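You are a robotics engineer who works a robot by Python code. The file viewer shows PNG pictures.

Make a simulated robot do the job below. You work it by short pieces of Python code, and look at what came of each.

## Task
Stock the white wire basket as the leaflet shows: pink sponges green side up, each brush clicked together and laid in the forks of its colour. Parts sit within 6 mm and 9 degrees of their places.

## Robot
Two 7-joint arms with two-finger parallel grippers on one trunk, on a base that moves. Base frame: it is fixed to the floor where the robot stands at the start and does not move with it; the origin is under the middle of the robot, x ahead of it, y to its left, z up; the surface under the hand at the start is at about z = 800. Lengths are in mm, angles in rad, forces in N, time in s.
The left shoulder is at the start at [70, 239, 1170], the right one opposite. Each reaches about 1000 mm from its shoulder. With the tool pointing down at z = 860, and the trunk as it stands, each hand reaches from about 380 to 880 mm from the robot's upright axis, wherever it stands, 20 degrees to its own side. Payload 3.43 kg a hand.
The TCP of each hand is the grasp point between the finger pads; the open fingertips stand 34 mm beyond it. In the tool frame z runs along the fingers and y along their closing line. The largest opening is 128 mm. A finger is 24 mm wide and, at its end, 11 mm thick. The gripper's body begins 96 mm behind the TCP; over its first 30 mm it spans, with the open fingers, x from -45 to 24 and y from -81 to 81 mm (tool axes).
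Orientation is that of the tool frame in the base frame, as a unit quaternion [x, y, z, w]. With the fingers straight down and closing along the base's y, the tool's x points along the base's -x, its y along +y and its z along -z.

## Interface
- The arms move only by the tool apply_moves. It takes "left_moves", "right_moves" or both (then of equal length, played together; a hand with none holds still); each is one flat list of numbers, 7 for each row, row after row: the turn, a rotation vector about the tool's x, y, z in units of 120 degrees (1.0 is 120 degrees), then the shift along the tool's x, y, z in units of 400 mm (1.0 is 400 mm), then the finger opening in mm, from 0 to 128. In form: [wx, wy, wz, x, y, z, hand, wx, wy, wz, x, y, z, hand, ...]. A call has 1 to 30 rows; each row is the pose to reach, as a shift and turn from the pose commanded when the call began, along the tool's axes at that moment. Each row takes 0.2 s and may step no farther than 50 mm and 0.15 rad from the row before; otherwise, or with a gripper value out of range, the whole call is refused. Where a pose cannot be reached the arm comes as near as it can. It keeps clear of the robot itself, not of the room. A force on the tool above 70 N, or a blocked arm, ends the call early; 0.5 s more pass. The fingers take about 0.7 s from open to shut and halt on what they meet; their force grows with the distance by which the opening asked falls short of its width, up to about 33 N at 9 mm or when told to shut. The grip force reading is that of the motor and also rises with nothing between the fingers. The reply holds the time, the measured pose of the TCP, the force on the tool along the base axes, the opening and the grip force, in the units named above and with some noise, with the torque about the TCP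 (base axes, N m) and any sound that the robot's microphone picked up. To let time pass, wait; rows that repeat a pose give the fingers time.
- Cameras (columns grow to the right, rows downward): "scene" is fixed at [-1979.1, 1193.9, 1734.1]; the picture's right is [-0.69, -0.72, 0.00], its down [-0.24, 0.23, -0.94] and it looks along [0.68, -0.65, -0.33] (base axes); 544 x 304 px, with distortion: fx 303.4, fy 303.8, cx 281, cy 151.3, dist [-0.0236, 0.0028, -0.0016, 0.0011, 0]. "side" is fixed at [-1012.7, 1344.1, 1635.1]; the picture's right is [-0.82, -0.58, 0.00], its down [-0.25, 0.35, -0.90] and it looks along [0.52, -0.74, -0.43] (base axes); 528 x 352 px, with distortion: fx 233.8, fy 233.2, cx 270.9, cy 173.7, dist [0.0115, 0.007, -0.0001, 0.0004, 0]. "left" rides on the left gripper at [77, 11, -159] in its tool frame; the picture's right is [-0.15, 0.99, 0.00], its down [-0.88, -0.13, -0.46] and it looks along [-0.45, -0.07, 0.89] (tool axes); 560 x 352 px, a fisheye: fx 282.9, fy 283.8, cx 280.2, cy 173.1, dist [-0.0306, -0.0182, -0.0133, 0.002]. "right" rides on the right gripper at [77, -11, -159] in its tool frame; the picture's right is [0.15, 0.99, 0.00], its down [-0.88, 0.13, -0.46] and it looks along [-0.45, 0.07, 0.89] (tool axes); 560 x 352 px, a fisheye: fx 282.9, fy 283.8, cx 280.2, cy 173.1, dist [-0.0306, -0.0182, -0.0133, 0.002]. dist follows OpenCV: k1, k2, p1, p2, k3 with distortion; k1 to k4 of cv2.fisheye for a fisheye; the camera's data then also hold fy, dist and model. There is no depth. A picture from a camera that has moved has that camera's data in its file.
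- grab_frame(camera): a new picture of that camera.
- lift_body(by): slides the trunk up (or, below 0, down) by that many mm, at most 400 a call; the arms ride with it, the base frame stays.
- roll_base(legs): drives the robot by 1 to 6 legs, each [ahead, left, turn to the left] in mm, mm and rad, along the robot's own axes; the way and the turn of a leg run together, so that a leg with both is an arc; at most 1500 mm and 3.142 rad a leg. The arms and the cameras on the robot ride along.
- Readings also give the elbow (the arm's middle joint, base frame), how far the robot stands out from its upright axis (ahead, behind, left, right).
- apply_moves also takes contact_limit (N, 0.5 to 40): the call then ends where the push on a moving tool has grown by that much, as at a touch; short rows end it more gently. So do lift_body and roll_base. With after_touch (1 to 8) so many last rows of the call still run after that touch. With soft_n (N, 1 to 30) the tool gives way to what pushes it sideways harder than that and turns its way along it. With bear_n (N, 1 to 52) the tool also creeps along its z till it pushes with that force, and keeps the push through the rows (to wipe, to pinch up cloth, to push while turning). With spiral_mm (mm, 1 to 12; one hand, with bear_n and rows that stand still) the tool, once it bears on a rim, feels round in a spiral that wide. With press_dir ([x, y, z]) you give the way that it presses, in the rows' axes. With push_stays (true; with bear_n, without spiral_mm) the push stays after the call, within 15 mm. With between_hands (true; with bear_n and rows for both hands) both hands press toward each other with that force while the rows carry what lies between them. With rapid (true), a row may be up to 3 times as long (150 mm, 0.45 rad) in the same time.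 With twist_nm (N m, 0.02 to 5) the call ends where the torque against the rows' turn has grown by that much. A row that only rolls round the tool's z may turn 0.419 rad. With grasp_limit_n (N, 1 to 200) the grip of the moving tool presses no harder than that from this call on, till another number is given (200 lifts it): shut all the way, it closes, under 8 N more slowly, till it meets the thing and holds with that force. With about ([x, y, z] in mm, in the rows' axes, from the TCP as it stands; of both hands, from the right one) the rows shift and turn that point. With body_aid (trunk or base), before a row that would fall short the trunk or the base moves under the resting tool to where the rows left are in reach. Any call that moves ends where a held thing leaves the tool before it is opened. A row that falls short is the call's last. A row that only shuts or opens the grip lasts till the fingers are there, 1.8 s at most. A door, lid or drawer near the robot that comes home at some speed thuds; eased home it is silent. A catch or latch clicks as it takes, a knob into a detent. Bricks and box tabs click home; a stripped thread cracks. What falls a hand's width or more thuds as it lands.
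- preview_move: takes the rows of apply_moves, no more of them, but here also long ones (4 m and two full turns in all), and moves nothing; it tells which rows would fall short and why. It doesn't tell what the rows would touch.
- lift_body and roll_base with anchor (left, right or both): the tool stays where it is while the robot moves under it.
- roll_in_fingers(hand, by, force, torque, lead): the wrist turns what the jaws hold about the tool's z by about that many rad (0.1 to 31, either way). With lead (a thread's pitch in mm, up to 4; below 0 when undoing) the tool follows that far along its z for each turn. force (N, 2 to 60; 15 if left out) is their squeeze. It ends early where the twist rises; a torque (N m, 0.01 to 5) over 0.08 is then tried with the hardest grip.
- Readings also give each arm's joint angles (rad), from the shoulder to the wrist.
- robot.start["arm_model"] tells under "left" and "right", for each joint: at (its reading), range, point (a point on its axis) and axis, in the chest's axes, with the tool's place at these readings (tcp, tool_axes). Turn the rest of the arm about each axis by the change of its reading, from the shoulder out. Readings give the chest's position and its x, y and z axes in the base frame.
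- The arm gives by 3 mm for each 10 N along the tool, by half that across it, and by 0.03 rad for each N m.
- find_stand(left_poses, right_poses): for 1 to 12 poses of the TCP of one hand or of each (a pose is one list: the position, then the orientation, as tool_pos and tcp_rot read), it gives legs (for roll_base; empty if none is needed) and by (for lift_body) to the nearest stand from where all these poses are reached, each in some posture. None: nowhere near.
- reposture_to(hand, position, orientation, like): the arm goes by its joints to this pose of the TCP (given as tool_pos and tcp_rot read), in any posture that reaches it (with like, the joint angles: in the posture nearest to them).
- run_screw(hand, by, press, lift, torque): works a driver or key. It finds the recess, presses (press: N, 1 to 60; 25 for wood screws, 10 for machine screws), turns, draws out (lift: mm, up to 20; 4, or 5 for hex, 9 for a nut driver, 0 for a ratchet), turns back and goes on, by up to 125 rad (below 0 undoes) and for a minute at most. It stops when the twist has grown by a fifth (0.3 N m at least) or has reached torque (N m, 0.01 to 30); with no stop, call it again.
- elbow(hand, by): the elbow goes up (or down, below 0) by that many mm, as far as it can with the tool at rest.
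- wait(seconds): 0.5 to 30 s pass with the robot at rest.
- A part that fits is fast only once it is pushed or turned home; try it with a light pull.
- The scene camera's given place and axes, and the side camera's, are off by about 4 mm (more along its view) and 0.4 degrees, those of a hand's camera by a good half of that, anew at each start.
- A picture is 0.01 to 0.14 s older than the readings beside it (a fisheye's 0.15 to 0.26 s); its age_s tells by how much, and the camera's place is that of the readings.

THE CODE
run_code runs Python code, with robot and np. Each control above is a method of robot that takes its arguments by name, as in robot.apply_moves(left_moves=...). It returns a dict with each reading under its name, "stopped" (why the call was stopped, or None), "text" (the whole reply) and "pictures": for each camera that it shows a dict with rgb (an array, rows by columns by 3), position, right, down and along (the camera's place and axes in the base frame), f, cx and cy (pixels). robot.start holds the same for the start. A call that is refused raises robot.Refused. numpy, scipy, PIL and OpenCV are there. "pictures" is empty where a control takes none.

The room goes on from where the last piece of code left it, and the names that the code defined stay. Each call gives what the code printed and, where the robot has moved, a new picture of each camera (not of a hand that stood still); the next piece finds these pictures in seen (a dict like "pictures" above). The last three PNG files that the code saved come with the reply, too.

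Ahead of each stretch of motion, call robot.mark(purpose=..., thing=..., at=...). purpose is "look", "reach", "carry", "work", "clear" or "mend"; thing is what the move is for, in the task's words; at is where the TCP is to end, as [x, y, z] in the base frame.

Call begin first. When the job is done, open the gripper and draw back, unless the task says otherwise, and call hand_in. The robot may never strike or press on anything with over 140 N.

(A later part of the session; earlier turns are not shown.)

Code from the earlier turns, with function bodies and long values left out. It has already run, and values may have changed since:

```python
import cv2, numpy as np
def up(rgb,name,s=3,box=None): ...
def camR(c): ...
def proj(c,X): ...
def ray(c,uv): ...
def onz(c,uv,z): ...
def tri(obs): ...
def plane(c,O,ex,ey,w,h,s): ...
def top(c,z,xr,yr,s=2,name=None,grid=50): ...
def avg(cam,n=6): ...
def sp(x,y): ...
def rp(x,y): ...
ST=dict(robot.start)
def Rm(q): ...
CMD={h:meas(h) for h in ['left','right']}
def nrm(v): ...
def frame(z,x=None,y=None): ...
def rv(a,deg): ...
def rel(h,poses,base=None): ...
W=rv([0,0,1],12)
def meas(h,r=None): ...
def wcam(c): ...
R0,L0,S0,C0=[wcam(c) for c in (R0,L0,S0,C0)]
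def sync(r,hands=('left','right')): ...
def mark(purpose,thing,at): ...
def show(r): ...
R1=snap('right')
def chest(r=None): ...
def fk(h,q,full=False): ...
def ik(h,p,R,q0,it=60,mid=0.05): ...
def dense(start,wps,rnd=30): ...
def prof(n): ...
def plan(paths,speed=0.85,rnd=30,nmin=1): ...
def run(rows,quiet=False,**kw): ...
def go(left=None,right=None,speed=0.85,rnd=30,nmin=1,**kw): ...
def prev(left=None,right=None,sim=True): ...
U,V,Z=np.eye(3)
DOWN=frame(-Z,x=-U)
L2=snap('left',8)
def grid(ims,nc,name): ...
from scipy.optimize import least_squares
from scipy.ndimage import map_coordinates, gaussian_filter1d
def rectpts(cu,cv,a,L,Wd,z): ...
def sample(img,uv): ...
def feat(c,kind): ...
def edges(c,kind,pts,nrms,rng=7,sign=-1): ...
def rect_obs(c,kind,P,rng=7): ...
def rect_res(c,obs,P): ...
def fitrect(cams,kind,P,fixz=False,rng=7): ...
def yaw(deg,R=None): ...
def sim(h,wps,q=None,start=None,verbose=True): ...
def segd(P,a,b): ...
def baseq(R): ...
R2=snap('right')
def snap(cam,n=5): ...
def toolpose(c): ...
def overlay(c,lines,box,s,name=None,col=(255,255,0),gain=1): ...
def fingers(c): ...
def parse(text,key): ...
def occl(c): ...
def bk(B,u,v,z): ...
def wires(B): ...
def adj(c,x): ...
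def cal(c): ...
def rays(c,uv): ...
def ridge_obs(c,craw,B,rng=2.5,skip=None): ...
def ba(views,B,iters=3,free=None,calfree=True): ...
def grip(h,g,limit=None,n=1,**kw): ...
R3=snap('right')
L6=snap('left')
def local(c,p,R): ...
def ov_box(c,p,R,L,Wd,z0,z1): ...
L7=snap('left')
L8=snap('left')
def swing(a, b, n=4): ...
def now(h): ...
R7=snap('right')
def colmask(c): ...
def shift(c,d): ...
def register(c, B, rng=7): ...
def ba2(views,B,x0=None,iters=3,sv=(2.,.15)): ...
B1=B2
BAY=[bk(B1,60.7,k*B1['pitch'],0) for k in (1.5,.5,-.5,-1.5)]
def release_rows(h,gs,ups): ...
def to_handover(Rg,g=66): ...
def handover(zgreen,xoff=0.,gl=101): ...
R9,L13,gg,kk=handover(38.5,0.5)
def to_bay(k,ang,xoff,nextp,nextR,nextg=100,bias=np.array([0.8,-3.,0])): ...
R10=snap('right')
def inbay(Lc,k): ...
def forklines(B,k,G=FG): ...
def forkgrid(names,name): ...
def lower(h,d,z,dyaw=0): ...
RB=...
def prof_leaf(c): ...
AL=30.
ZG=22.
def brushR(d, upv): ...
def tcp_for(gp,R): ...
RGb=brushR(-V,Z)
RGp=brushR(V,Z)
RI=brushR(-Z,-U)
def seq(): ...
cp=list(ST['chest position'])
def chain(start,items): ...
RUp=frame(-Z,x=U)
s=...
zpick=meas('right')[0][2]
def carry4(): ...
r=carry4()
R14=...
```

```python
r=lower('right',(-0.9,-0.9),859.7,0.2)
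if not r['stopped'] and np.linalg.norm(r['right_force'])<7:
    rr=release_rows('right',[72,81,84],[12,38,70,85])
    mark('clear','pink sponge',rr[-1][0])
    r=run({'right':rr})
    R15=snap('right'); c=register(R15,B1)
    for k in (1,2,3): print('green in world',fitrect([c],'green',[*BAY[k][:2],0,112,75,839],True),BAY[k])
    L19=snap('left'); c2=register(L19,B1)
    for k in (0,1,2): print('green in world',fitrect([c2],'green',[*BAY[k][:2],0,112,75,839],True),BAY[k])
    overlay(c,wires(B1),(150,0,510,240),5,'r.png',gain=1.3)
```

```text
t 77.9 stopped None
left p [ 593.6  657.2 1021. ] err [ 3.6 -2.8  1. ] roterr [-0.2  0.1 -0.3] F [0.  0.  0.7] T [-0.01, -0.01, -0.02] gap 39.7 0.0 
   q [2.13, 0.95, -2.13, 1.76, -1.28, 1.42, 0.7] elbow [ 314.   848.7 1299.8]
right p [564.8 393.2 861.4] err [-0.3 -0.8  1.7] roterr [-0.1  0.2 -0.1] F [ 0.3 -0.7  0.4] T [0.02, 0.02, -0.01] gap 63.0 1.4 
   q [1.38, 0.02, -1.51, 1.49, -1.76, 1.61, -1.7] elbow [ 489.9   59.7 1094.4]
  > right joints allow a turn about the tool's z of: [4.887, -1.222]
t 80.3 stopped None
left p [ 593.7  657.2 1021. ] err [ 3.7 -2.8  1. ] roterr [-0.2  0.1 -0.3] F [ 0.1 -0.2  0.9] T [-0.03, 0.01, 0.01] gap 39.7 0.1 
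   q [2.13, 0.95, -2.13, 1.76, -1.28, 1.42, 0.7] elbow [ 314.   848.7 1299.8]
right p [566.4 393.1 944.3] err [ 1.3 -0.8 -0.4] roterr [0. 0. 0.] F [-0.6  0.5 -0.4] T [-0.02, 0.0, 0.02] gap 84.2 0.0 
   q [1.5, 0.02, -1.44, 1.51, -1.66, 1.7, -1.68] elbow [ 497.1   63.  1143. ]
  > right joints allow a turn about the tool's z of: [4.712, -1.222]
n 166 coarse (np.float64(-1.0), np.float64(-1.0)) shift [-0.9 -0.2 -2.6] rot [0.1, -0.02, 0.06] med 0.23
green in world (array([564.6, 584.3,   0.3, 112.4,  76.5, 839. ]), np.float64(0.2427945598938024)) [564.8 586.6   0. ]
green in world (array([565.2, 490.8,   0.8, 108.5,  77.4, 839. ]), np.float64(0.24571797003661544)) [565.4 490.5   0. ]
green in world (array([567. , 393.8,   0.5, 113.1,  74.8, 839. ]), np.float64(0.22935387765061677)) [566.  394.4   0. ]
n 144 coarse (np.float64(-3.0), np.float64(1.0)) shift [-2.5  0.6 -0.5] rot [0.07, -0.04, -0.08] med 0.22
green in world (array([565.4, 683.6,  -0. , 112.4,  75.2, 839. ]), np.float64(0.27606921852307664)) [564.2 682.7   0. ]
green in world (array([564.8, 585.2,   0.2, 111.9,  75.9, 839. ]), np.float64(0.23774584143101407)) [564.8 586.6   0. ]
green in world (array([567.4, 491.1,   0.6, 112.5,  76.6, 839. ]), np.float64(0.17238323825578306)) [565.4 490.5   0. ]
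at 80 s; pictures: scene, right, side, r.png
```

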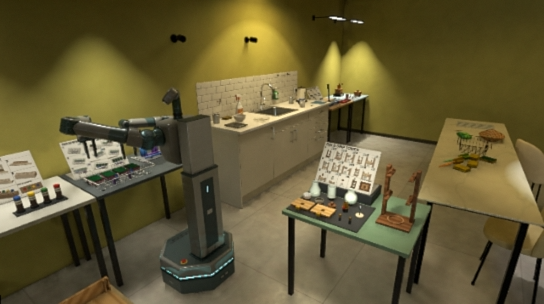

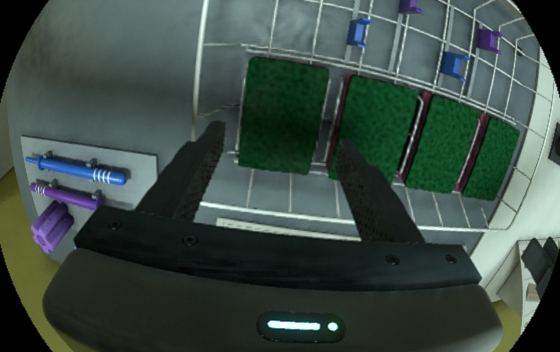

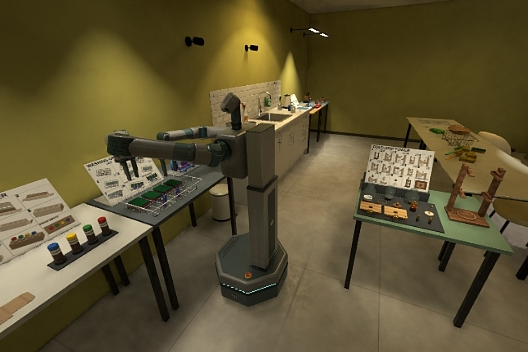

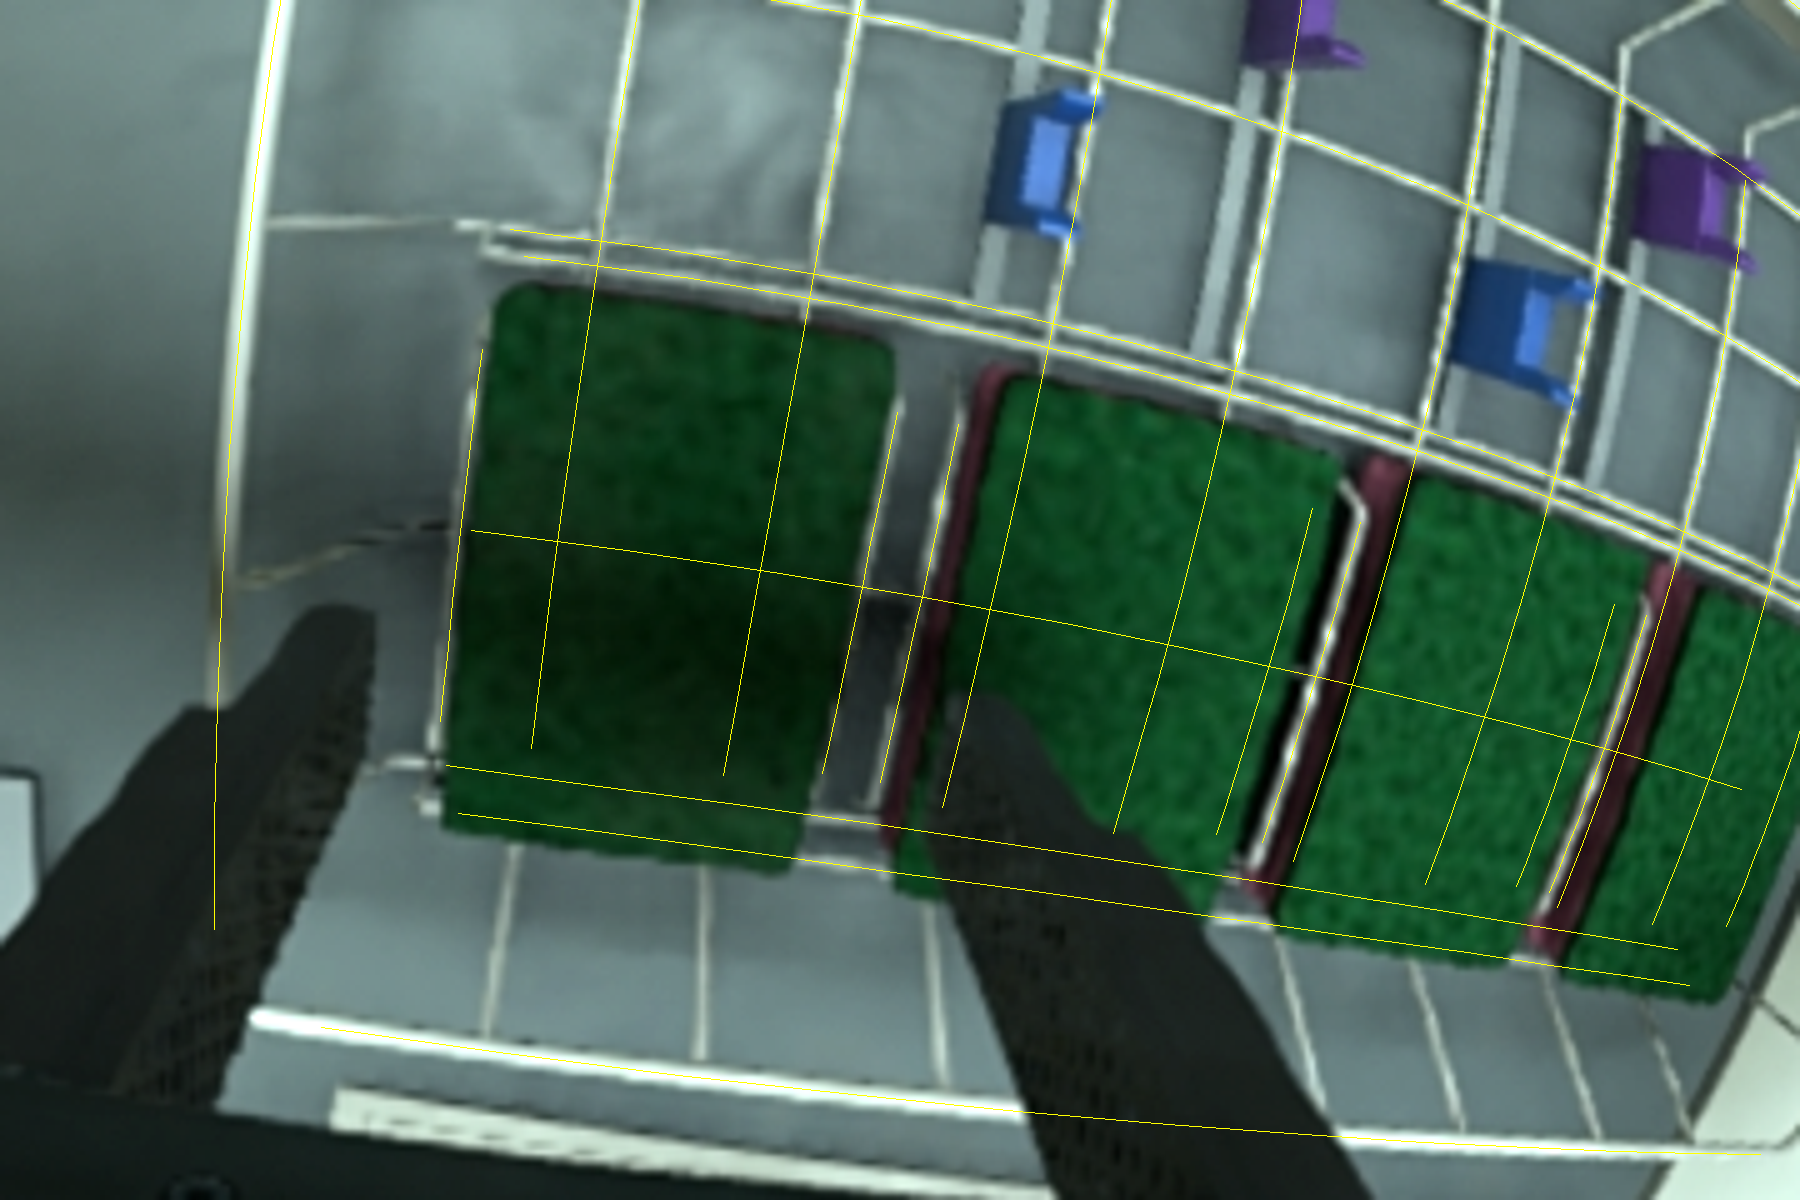

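```python
def chroma(c,kind):
    f=c['rgb'].astype(float)+4
    if kind=='blue': return (f[...,2]-f[...,0])/f.sum(2)*300
    return (0.5*(f[...,2]+f[...,0])-f[...,1])/f.sum(2)*300
def cyl_obs(c,craw,kind,p0,d,r,ts,rng=3.5,usemask=True):
    img=feat(c,kind); m=occl(craw); out=[]; t=np.arange(-rng,rng+.01,.1)
    for s in ts:
        P_=p0+d*s; n=nrm(np.cross(d,P_-c['position']))
        for sg in (-1,1):
            e=proj(c,P_+sg*r*n); nn=nrm(proj(c,P_+sg*(r+1)*n)-e)
            if not(5<e[0]<554 and 5<e[1]<346) or (usemask and m[int(e[1])-2:int(e[1])+3,int(e[0])-2:int(e[0])+3].any()): continue
            dd=np.array([-nn[1],nn[0]])
            sv=np.mean([sample(img,e+k*dd+t[:,None]*nn) for k in (-1,0,1)],0); g=-gaussian_filter1d(sv,4,order=1); i=np.argmax(g)
            if i in(0,len(t)-1) or g[i]<0.35: continue
            out.append((sg,ray(c,e+t[i]*nn)))
    return out
def cyl_res(c,obs,p0,d,r):
    return [ -sg*((p0-c['position'])@nrm(np.cross(d,rr)))-r for sg,rr in obs]
def fit_handle(views,kind,u,z,vc,ts):
    x=np.array([u,z,0,9.])
    mk=lambda x:(np.array([x[0],vc,x[1]]),np.array([-np.sin(np.radians(x[2])),np.cos(np.radians(x[2])),0]),x[3])
    for it in range(2):
        O=[cyl_obs(c,cr,kind,*mk(x),ts) for c,cr in views]
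        s=least_squares(lambda x:np.concatenate([cyl_res(c,o,*mk(x)) for (c,cr),o in zip(views,O)]),x,loss='soft_l1',f_scale=.5); x=s.x
    print(kind,np.round(x,2).tolist(),[len(o) for o in O],[np.round(np.median(np.array(cyl_res(c,o,*mk(x)))*[a for a,_ in o]),1) if o else None for (c,cr),o in zip(views,O)])
    return x
vs=[(cal(c),c) for c in (R0,R1,R2,R3,R7,R10,R14,R15,L2,L7,L8,L13,L6)]
hb=fit_handle(vs,'blue',671,826,100,np.arange(-40,45,8)); hp=fit_handle(vs,'purple',724,826,100,np.arange(-40,45,8))
def handle_lines(c,face,d,P=dict(L=172,r=9,rc=12.5,tc=4,sp=48,rs=4.5)):
    # face: middle of the collar's front face; d: along the spigot
    n=nrm(np.cross(d,face-c['position'])); b=np.cross(d,n); o=[]
    circ=lambda s,r:[face+d*s+r*(np.cos(a)*n+np.sin(a)*b) for a in np.linspace(0,2*np.pi,17)]
    for sg in (-1,1):
        o.append([face-d*P['L']+sg*P['r']*n,face-d*P['tc']+sg*P['r']*n]); o.append([face+sg*P['rs']*n,face+d*P['sp']+sg*P['rs']*n])
    return o+[circ(0,P['rc']),circ(-P['tc'],P['rc']),circ(P['sp'],P['rs']*.7),circ(-P['L'],P['r']*.6)]
fb=np.array([hb[0],37,hb[1]]); fp=np.array([hp[0],162,hp[1]])
ims=[overlay(cal(c),handle_lines(cal(c),fb,-V)+handle_lines(cal(c),fp,V),box,s) for c,box,s in [(R10,(300,175,480,245),5),(R2,(60,125,240,225),5),(L7,(50,95,180,185),7),(R15,(10,135,140,225),7)]]
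grid(ims,2,'g1.png')
```

```text
blue [671.26, 827.78, -0.29, 7.36] [9, 0, 3, 0, 0, 0, 20, 22, 5, 22, 22, 22, 22] [np.float64(1.5), None, np.float64(0.4), None, None, None, np.float64(0.2), np.float64(-2.1), np.float64(3.4), np.float64(0.4), np.float64(0.1), np.float64(-0.4), np.float64(0.0)]
purple [723.65, 827.61, -0.08, 6.73] [15, 7, 0, 0, 3, 0, 10, 12, 22, 22, 22, 22, 22] [np.float64(1.5), np.float64(0.2), None, None, np.float64(0.3), None, np.float64(-0.3), np.float64(-2.5), np.float64(2.8), np.float64(0.2), np.float64(-0.2), np.float64(-0.6), np.float64(-0.3)]
at 80 s; pictures: g1.png
```

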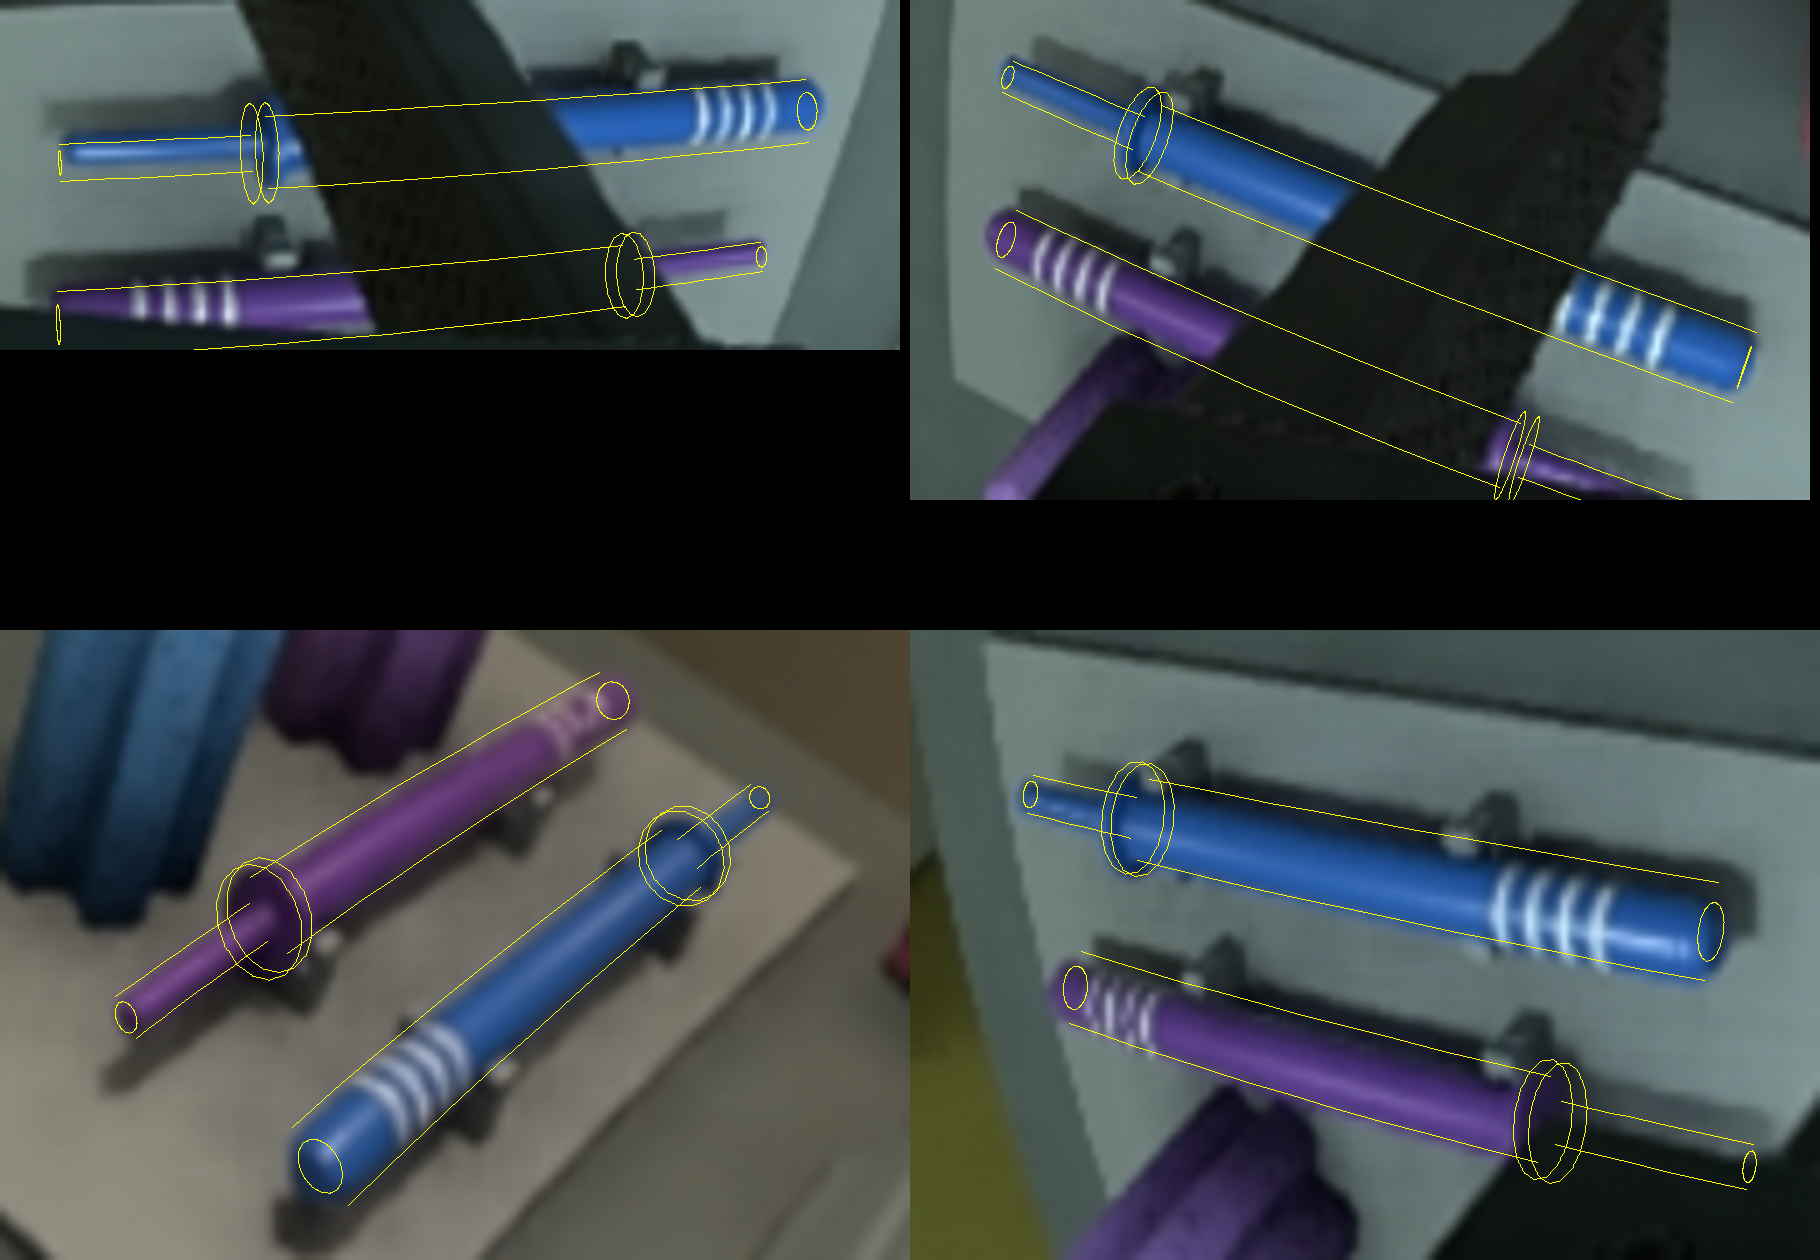

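```python
gb=np.array([671.3,85.5,827.7]); tb=tcp_for(gb,RGb); hov=tb-RGb[:,2]*75
wl=chain(now('left'),[([630,470,1010],rv(Z,-35)@frame(-Z,x=V)@rv(V,0) if False else frame(-Z-0.15*V,x=U+V*0.9),38,2),(hov+[0,25,35],RGb,36,2),(hov,RGb,36)])
wr=[([565,250,1000],yaw(-45),70),([575,40,1020],yaw(-100),55),([600,-90,1020],yaw(-145),45),([620,-130,1020],yaw(-175),36)]
sim('left',wl); sim('right',wr); prev(left=wl,right=wr,sim=False)
rows=plan({'left':wl,'right':wr})
print([int(np.linalg.norm(a[0]-b[0])) for a,b in zip(rows['left'],rows['right'])])
```

```text
left [ 610.  565. 1015.] [2.01, 0.82, -2.02, 1.74, -1.24, 1.36, 1.19] err 0.0 margin 0.48 maxstep 0.17 elbow [ 363.4  809.9 1293.9]
left [ 630.  470. 1010.] [1.94, 0.67, -1.94, 1.69, -1.21, 1.29, 1.65] err 0.0 margin 0.58 maxstep 0.16 elbow [ 409.6  757.6 1288.7]
left [650.6 314.5 978.4] [1.81, 0.44, -1.86, 1.56, -1.18, 1.09, 2.17] err 0.0 margin 0.65 maxstep 0.14 elbow [ 465.6  670.2 1255.8]
left [671.3 159.  946.7] [1.69, 0.18, -1.83, 1.33, -1.12, 0.91, 2.57] err 0.0 margin 0.43 maxstep 0.11 elbow [ 498.   560.6 1214.1]
left [671.3 134.  911.7] [1.64, 0.11, -1.86, 1.27, -1.14, 0.87, 2.56] err 0.0 margin 0.44 maxstep 0.06 elbow [ 501.4  534.4 1192.3]
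right [ 565.  250. 1000.] [1.68, 0.35, -1.54, 1.77, -1.46, 1.61, -0.94] err 0.0 margin 0.33 maxstep 0.14 elbow [ 482.2  -77.4 1218. ]
right [ 575.   40. 1020.] [1.83, 0.78, -1.7, 1.88, -1.38, 1.57, -0.32] err 0.0 margin 0.41 maxstep 0.10 elbow [ 387.4 -241.3 1250.1]
right [ 600.  -90. 1020.] [1.88, 0.96, -1.79, 1.73, -1.39, 1.58, 0.14] err 0.0 margin 0.43 maxstep 0.08 elbow [ 331.  -294.8 1247.2]
right [ 620. -130. 1020.] [1.89, 0.97, -1.82, 1.61, -1.39, 1.58, 0.53] err 0.0 margin 0.43 maxstep 0.10 elbow [ 326.7 -298.1 1247.4]
26 rows: every row is in reach
[278, 279, 281, 284, 287, 290, 295, 303, 312, 320, 325, 329, 333, 337, 338, 335, 332, 329, 327, 324, 318, 306, 294, 288, 289, 289]
at 80 s; pictures: scene, side
```

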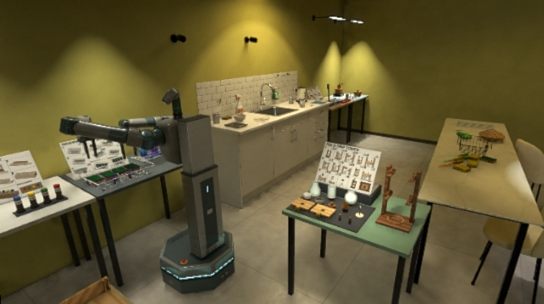

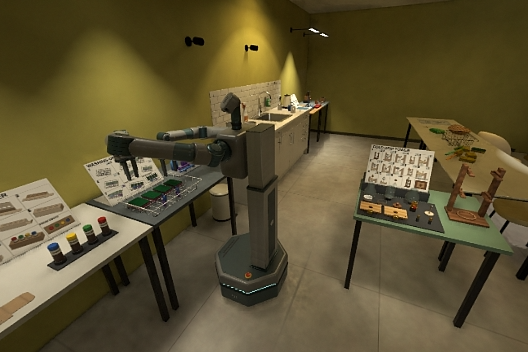

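```python
mark('reach','blue brush handle',tb)
r=run(rows)
r=robot.wait(seconds=0.5); ST.update(r); show(r)
L20=snap('left'); R16=snap('right')
def fit_inhand(Lc,kind,p0,d,ts,r=8,usemask=True):
    # handle axis in the tool frame; offsets across the line of sight only
    c=local(cal(Lc),*toolpose(Lc)); p0=np.array(p0,float); d=nrm(d); x=np.array([0,0,r])
    mk=lambda x:(p0+[0,x[0],0],rv(np.cross(d,[0,1,0]),x[1])@d,x[2])
    for it in range(2):
        O=cyl_obs(c,Lc,kind,*mk(x),ts,rng=5 if it==0 else 3,usemask=usemask)
        s=least_squares(lambda x:cyl_res(c,O,*mk(x)),x,loss='soft_l1',f_scale=.3); x=s.x
    print('y, yaw, r',np.round(x,2).tolist(),len(O),np.median(abs(s.fun)).round(2)); return mk(x)
dT=np.array([-np.cos(np.radians(AL)),0,np.sin(np.radians(AL))])
pL,RL=meas('left'); g0=RL.T@(gb-pL); print(g0)
a=fit_inhand(L20,'blue',g0,dT,np.arange(-50,36,5),usemask=False)
cl=local(cal(L20),*toolpose(L20))
overlay(cl,handle_lines(cl,a[0]+a[1]*48,a[1],dict(L=173,r=8,rc=11.5,tc=3,sp=48.5,rs=4)),(130,0,430,240),6,'l.png',gain=1.3)
```

```text
t 87.1 stopped None
left p [673.3 131.5 910.3] err [ 2.  -2.5 -1.4] roterr [0.2 0.  0. ] F [-0.2 -1.3 -0.5] T [0.0, -0.04, -0.01] gap 37.4 0.1 
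   q [1.75, 0.07, -2.04, 1.27, -0.91, 0.75, 2.47] elbow [ 496.6  518.3 1233.4]
right p [ 619.7 -129.7 1020.8] err [-0.3  0.3  0.8] roterr [ 0.   0.1 -0.1] F [-0.5  0.2  0.1] T [0.01, -0.0, 0.02] gap 37.0 0.1 
   q [1.63, 0.98, -1.41, 1.63, -1.53, 1.77, 0.56] elbow [ 328.7 -300.9 1193.6]
  > left joints allow a turn about the tool's z of: [5.585, -1.047]
  > right joints allow a turn about the tool's z of: [2.443, -3.491]
t 87.6 stopped None
left p [673.3 131.4 910.3] err [ 2.  -2.6 -1.4] roterr [ 0.2  0.1 -0.1] F [ 0.1 -0.  -0.3] T [-0.03, 0.01, -0.01] gap 37.4 0.0 
   q [1.75, 0.07, -2.04, 1.27, -0.91, 0.75, 2.47] elbow [ 496.6  518.3 1233.4]
right p [ 619.6 -129.7 1020.7] err [-0.4  0.3  0.7] roterr [ 0.   0.1 -0.1] F [ 1.4 -0.1 -0.3] T [-0.02, 0.02, -0.03] gap 37.0 0.0 
   q [1.63, 0.98, -1.41, 1.63, -1.53, 1.77, 0.56] elbow [ 328.7 -300.9 1193.6]
[ 1.2 -1.7 94.5]
y, yaw, r [-0.32, -0.7, 7.41] 36 0.09
at 88 s; pictures: scene, right, left, side, l.png
```

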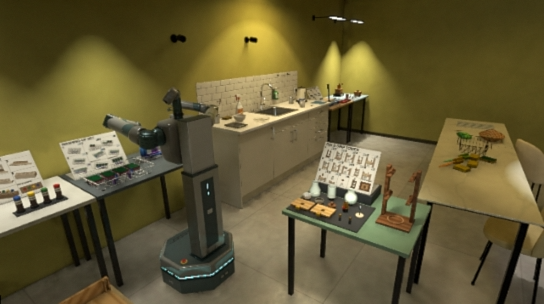

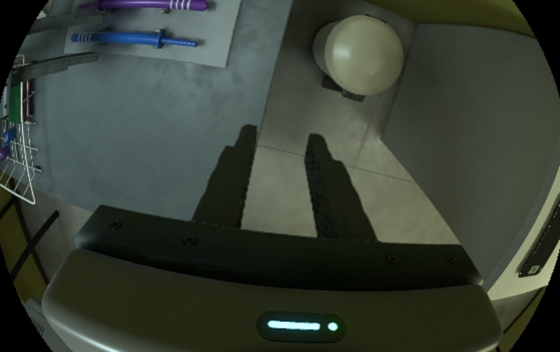

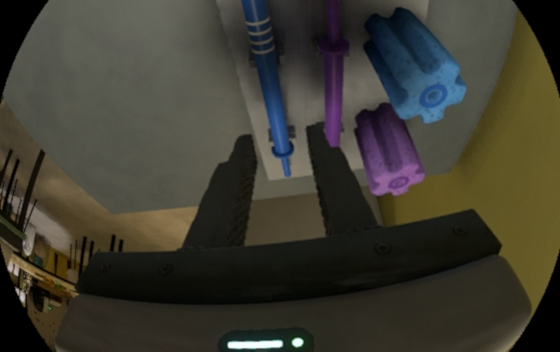

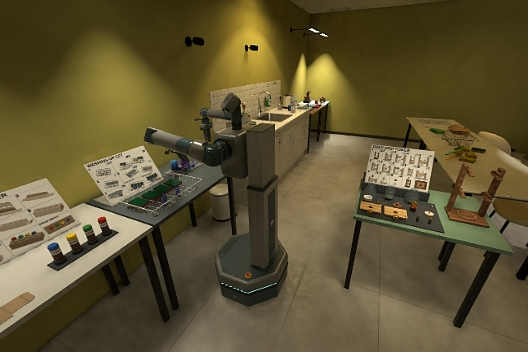

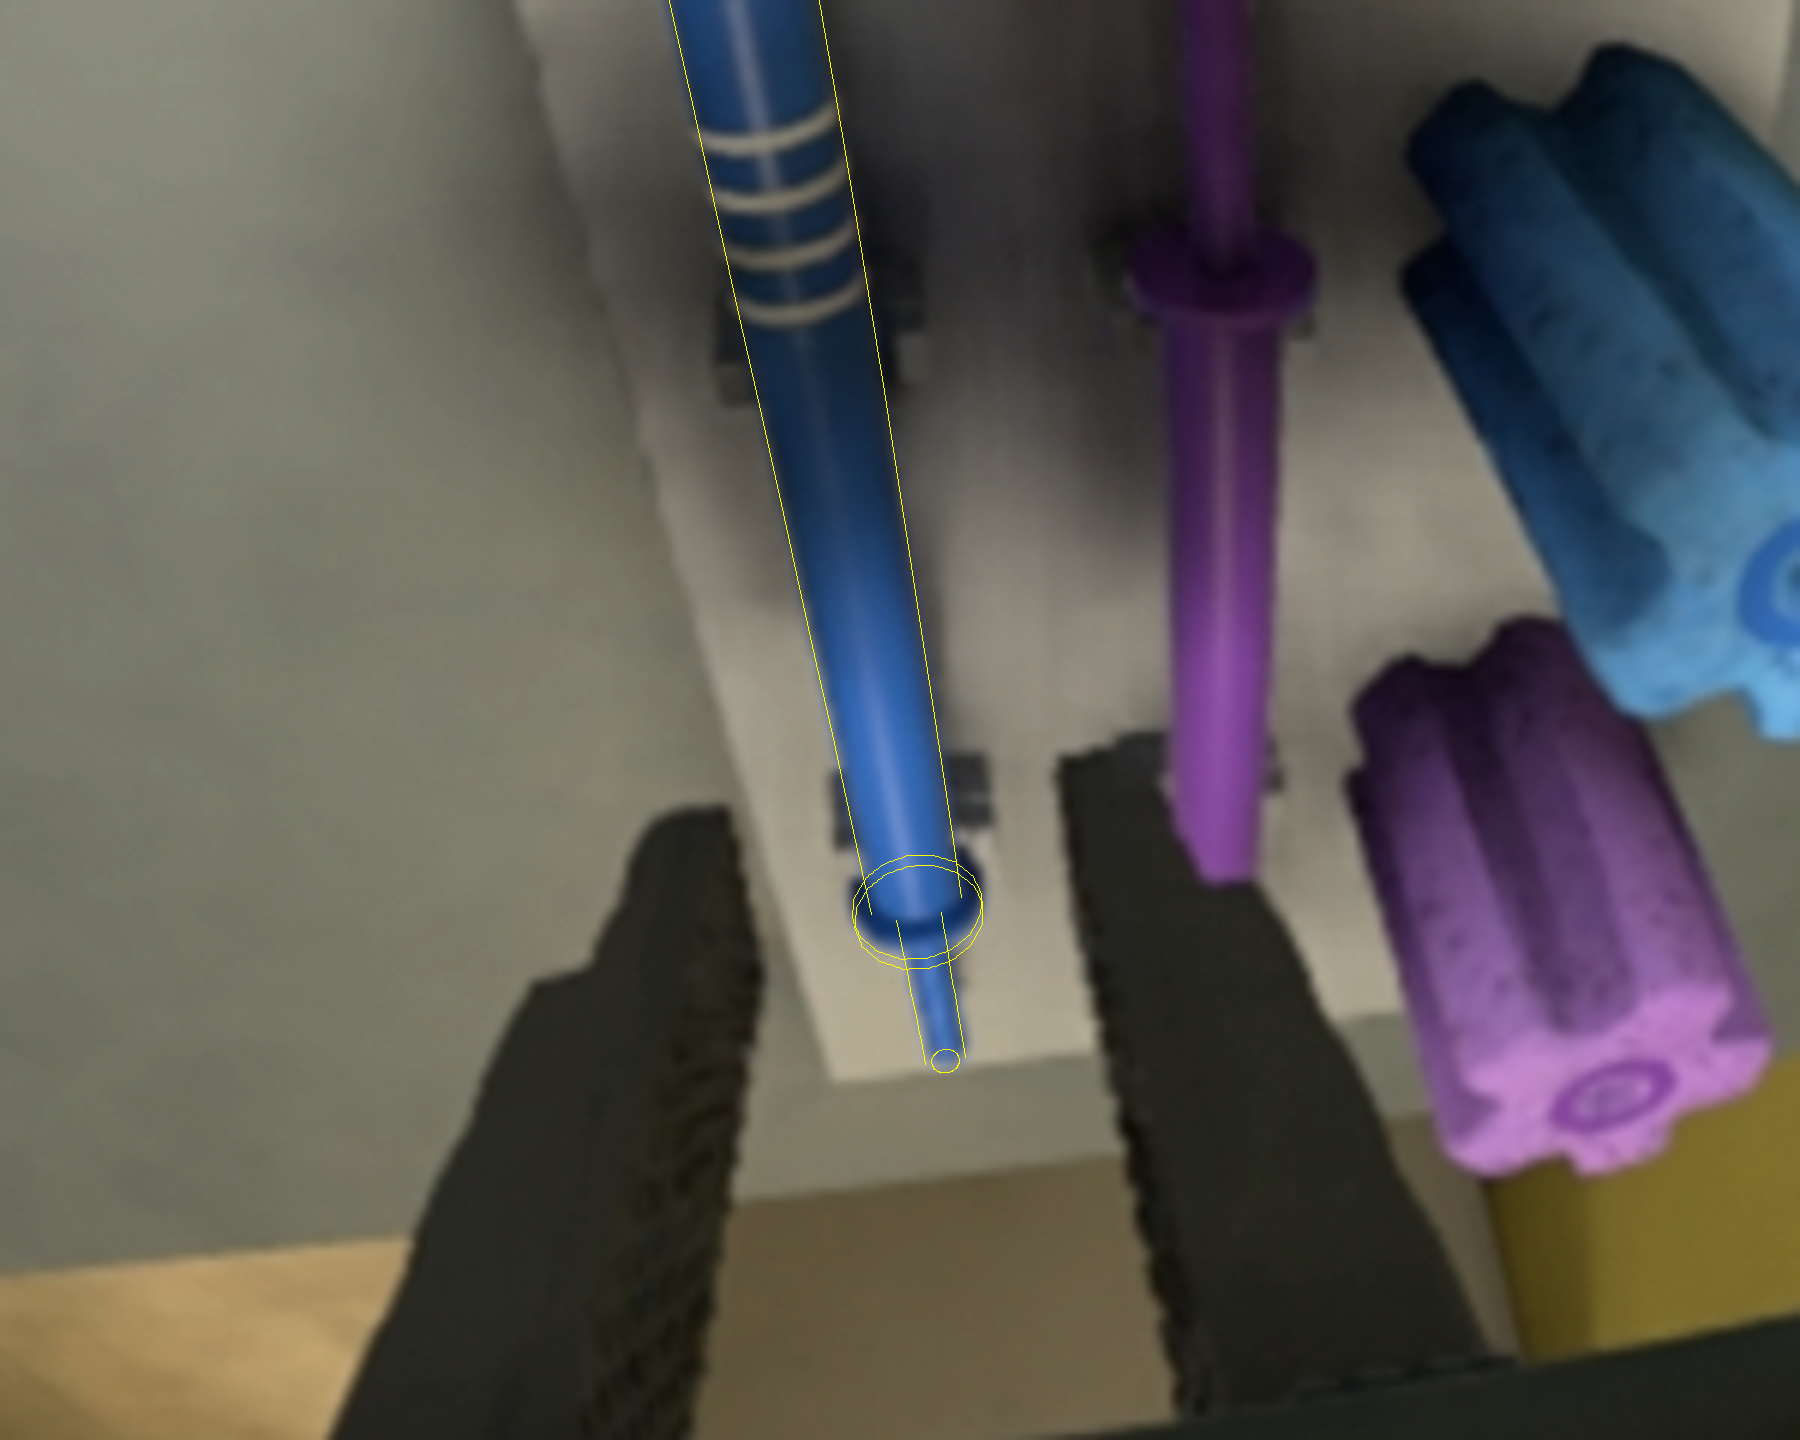

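```python
ims=[top(cal(L20),885,(750,820),(115,185),12,grid=10),top(cal(L20),885,(750,820),(5,75),12,grid=10)]
grid(ims,2,'g1.png')
ims=[top(cal(c),827.7,(650,745),(-30,230),7,grid=10) for c in (R16,L20)]
grid(ims,1,'g2.png')
print(R16['position'],L20['position'])
```

```text
[ 695.  -113.2 1181.3] [ 685.1  276.1 1010. ]
at 88 s; pictures: g1.png, g2.png
```

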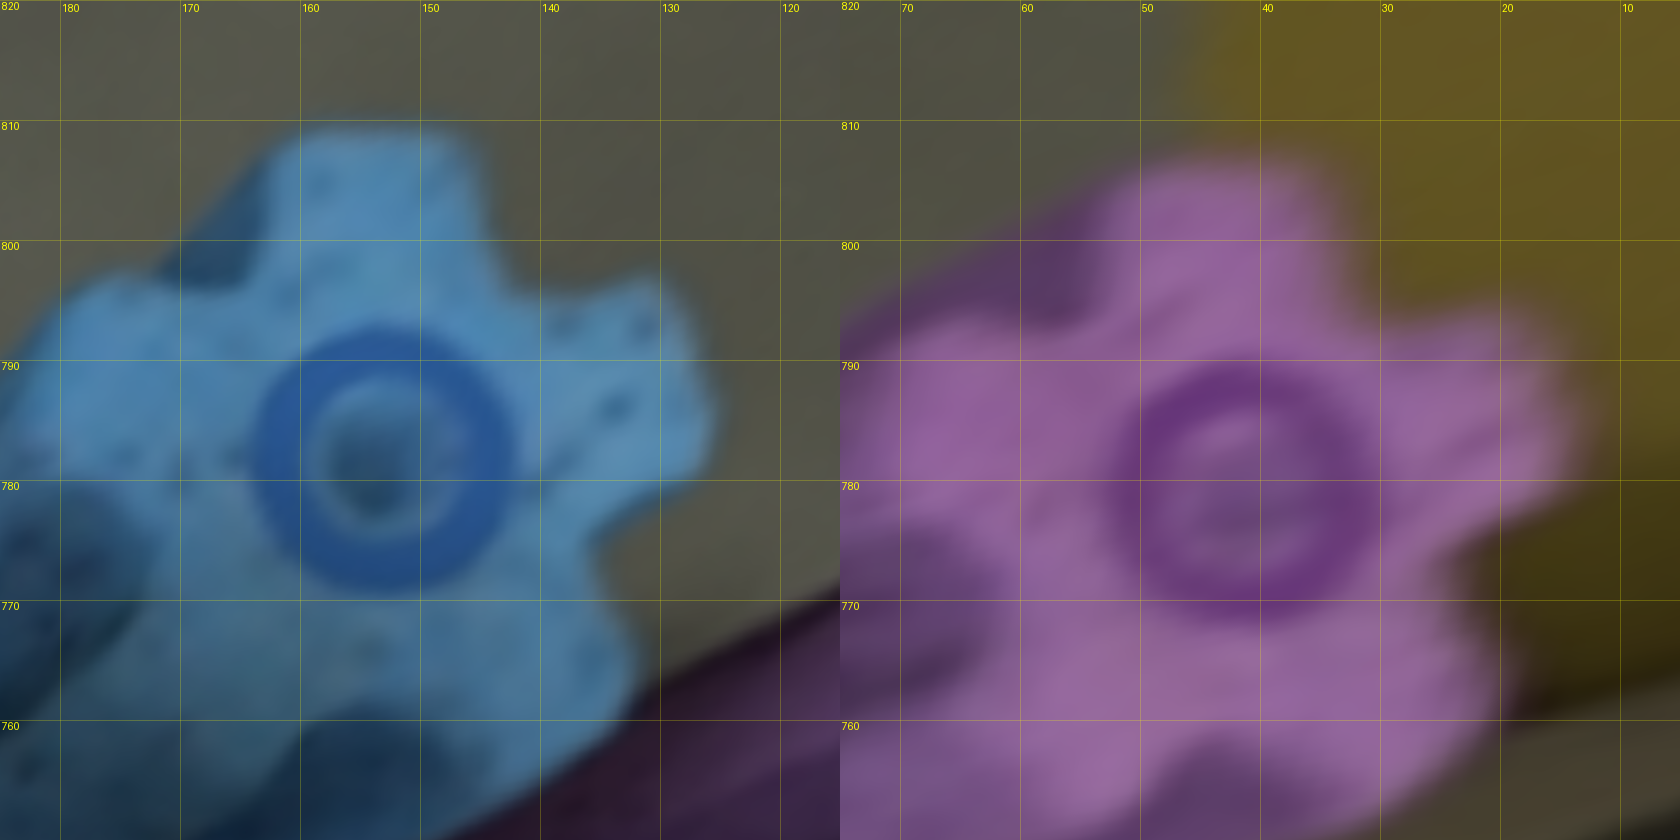

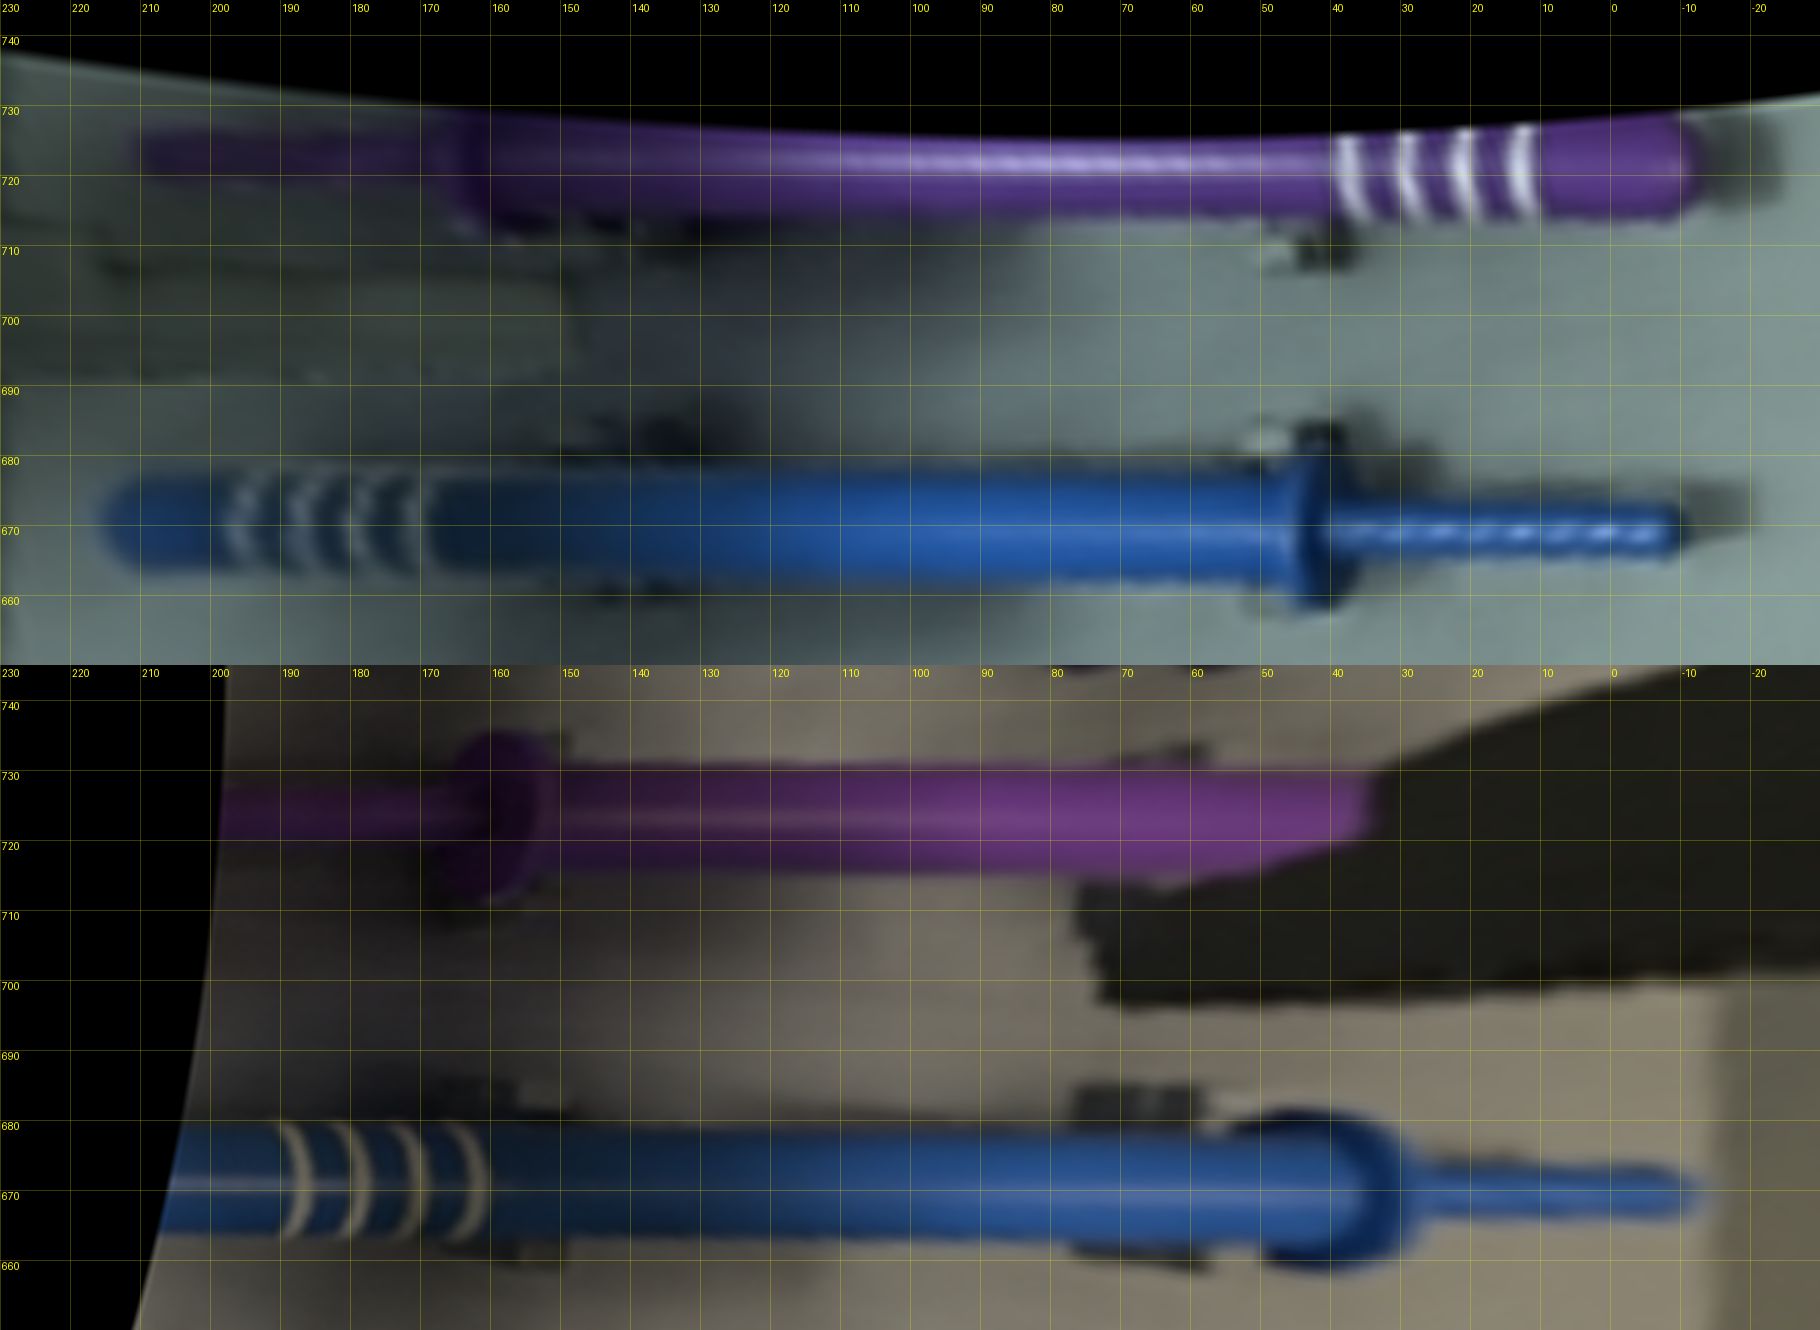

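```python
HP=dict(L=172,r=7.7,rc=11.8,tc=3,sp=50,rs=4)
RGb2=yaw(-0.7,RGb)
gb=np.array([671.0,88.5,827.7]); tb=tcp_for(gb,RGb2)+[-1.3,1.2,0.7]
mark('reach','blue brush handle',tb)
r=go(left=[(tb,RGb2,34)],speed=0.5)
L21=snap('left')
pL,RL=meas('left'); g0=RL.T@(gb-pL); print(g0)
a=fit_inhand(L21,'blue',[g0[0],0,g0[2]],dT,np.arange(-70,36,5),usemask=False)
cl=local(cal(L21),*toolpose(L21))
overlay(cl,handle_lines(cl,a[0]+a[1]*48,a[1],HP)+[[ (toolpose(L21)[1].T@(np.array(q)-toolpose(L21)[0])) for q in l] for l in fingers(L21)],(130,0,430,240),6,'l.png',gain=1.3)
```

```text
t 88.8 stopped None
left p [672.2  98.9 845.3] err [ 2.3 -1.8 -2.2] roterr [0.4 0.2 0.1] F [-0.2  0.6 -0.3] T [0.01, -0.03, 0.01] gap 34.2 0.0 
   q [1.64, -0.02, -2.06, 1.15, -0.93, 0.72, 2.44] elbow [ 498.2  482.  1181.4]
right p [ 619.6 -129.9 1020.8] err [-0.4  0.1  0.8] roterr [ 0.   0.1 -0.1] F [-0.   0.4  0.7] T [-0.0, 0.03, 0.0] gap 37.0 0.1 
   q [1.63, 0.98, -1.41, 1.63, -1.53, 1.77, 0.56] elbow [ 328.7 -300.9 1193.6]
  > left joints allow a turn about the tool's z of: [5.585, -1.047]
[-0.4 -1.  20.5]
y, yaw, r [0.05, 0.02, 7.25] 43 0.14
at 89 s; pictures: scene, left, side, l.png
```

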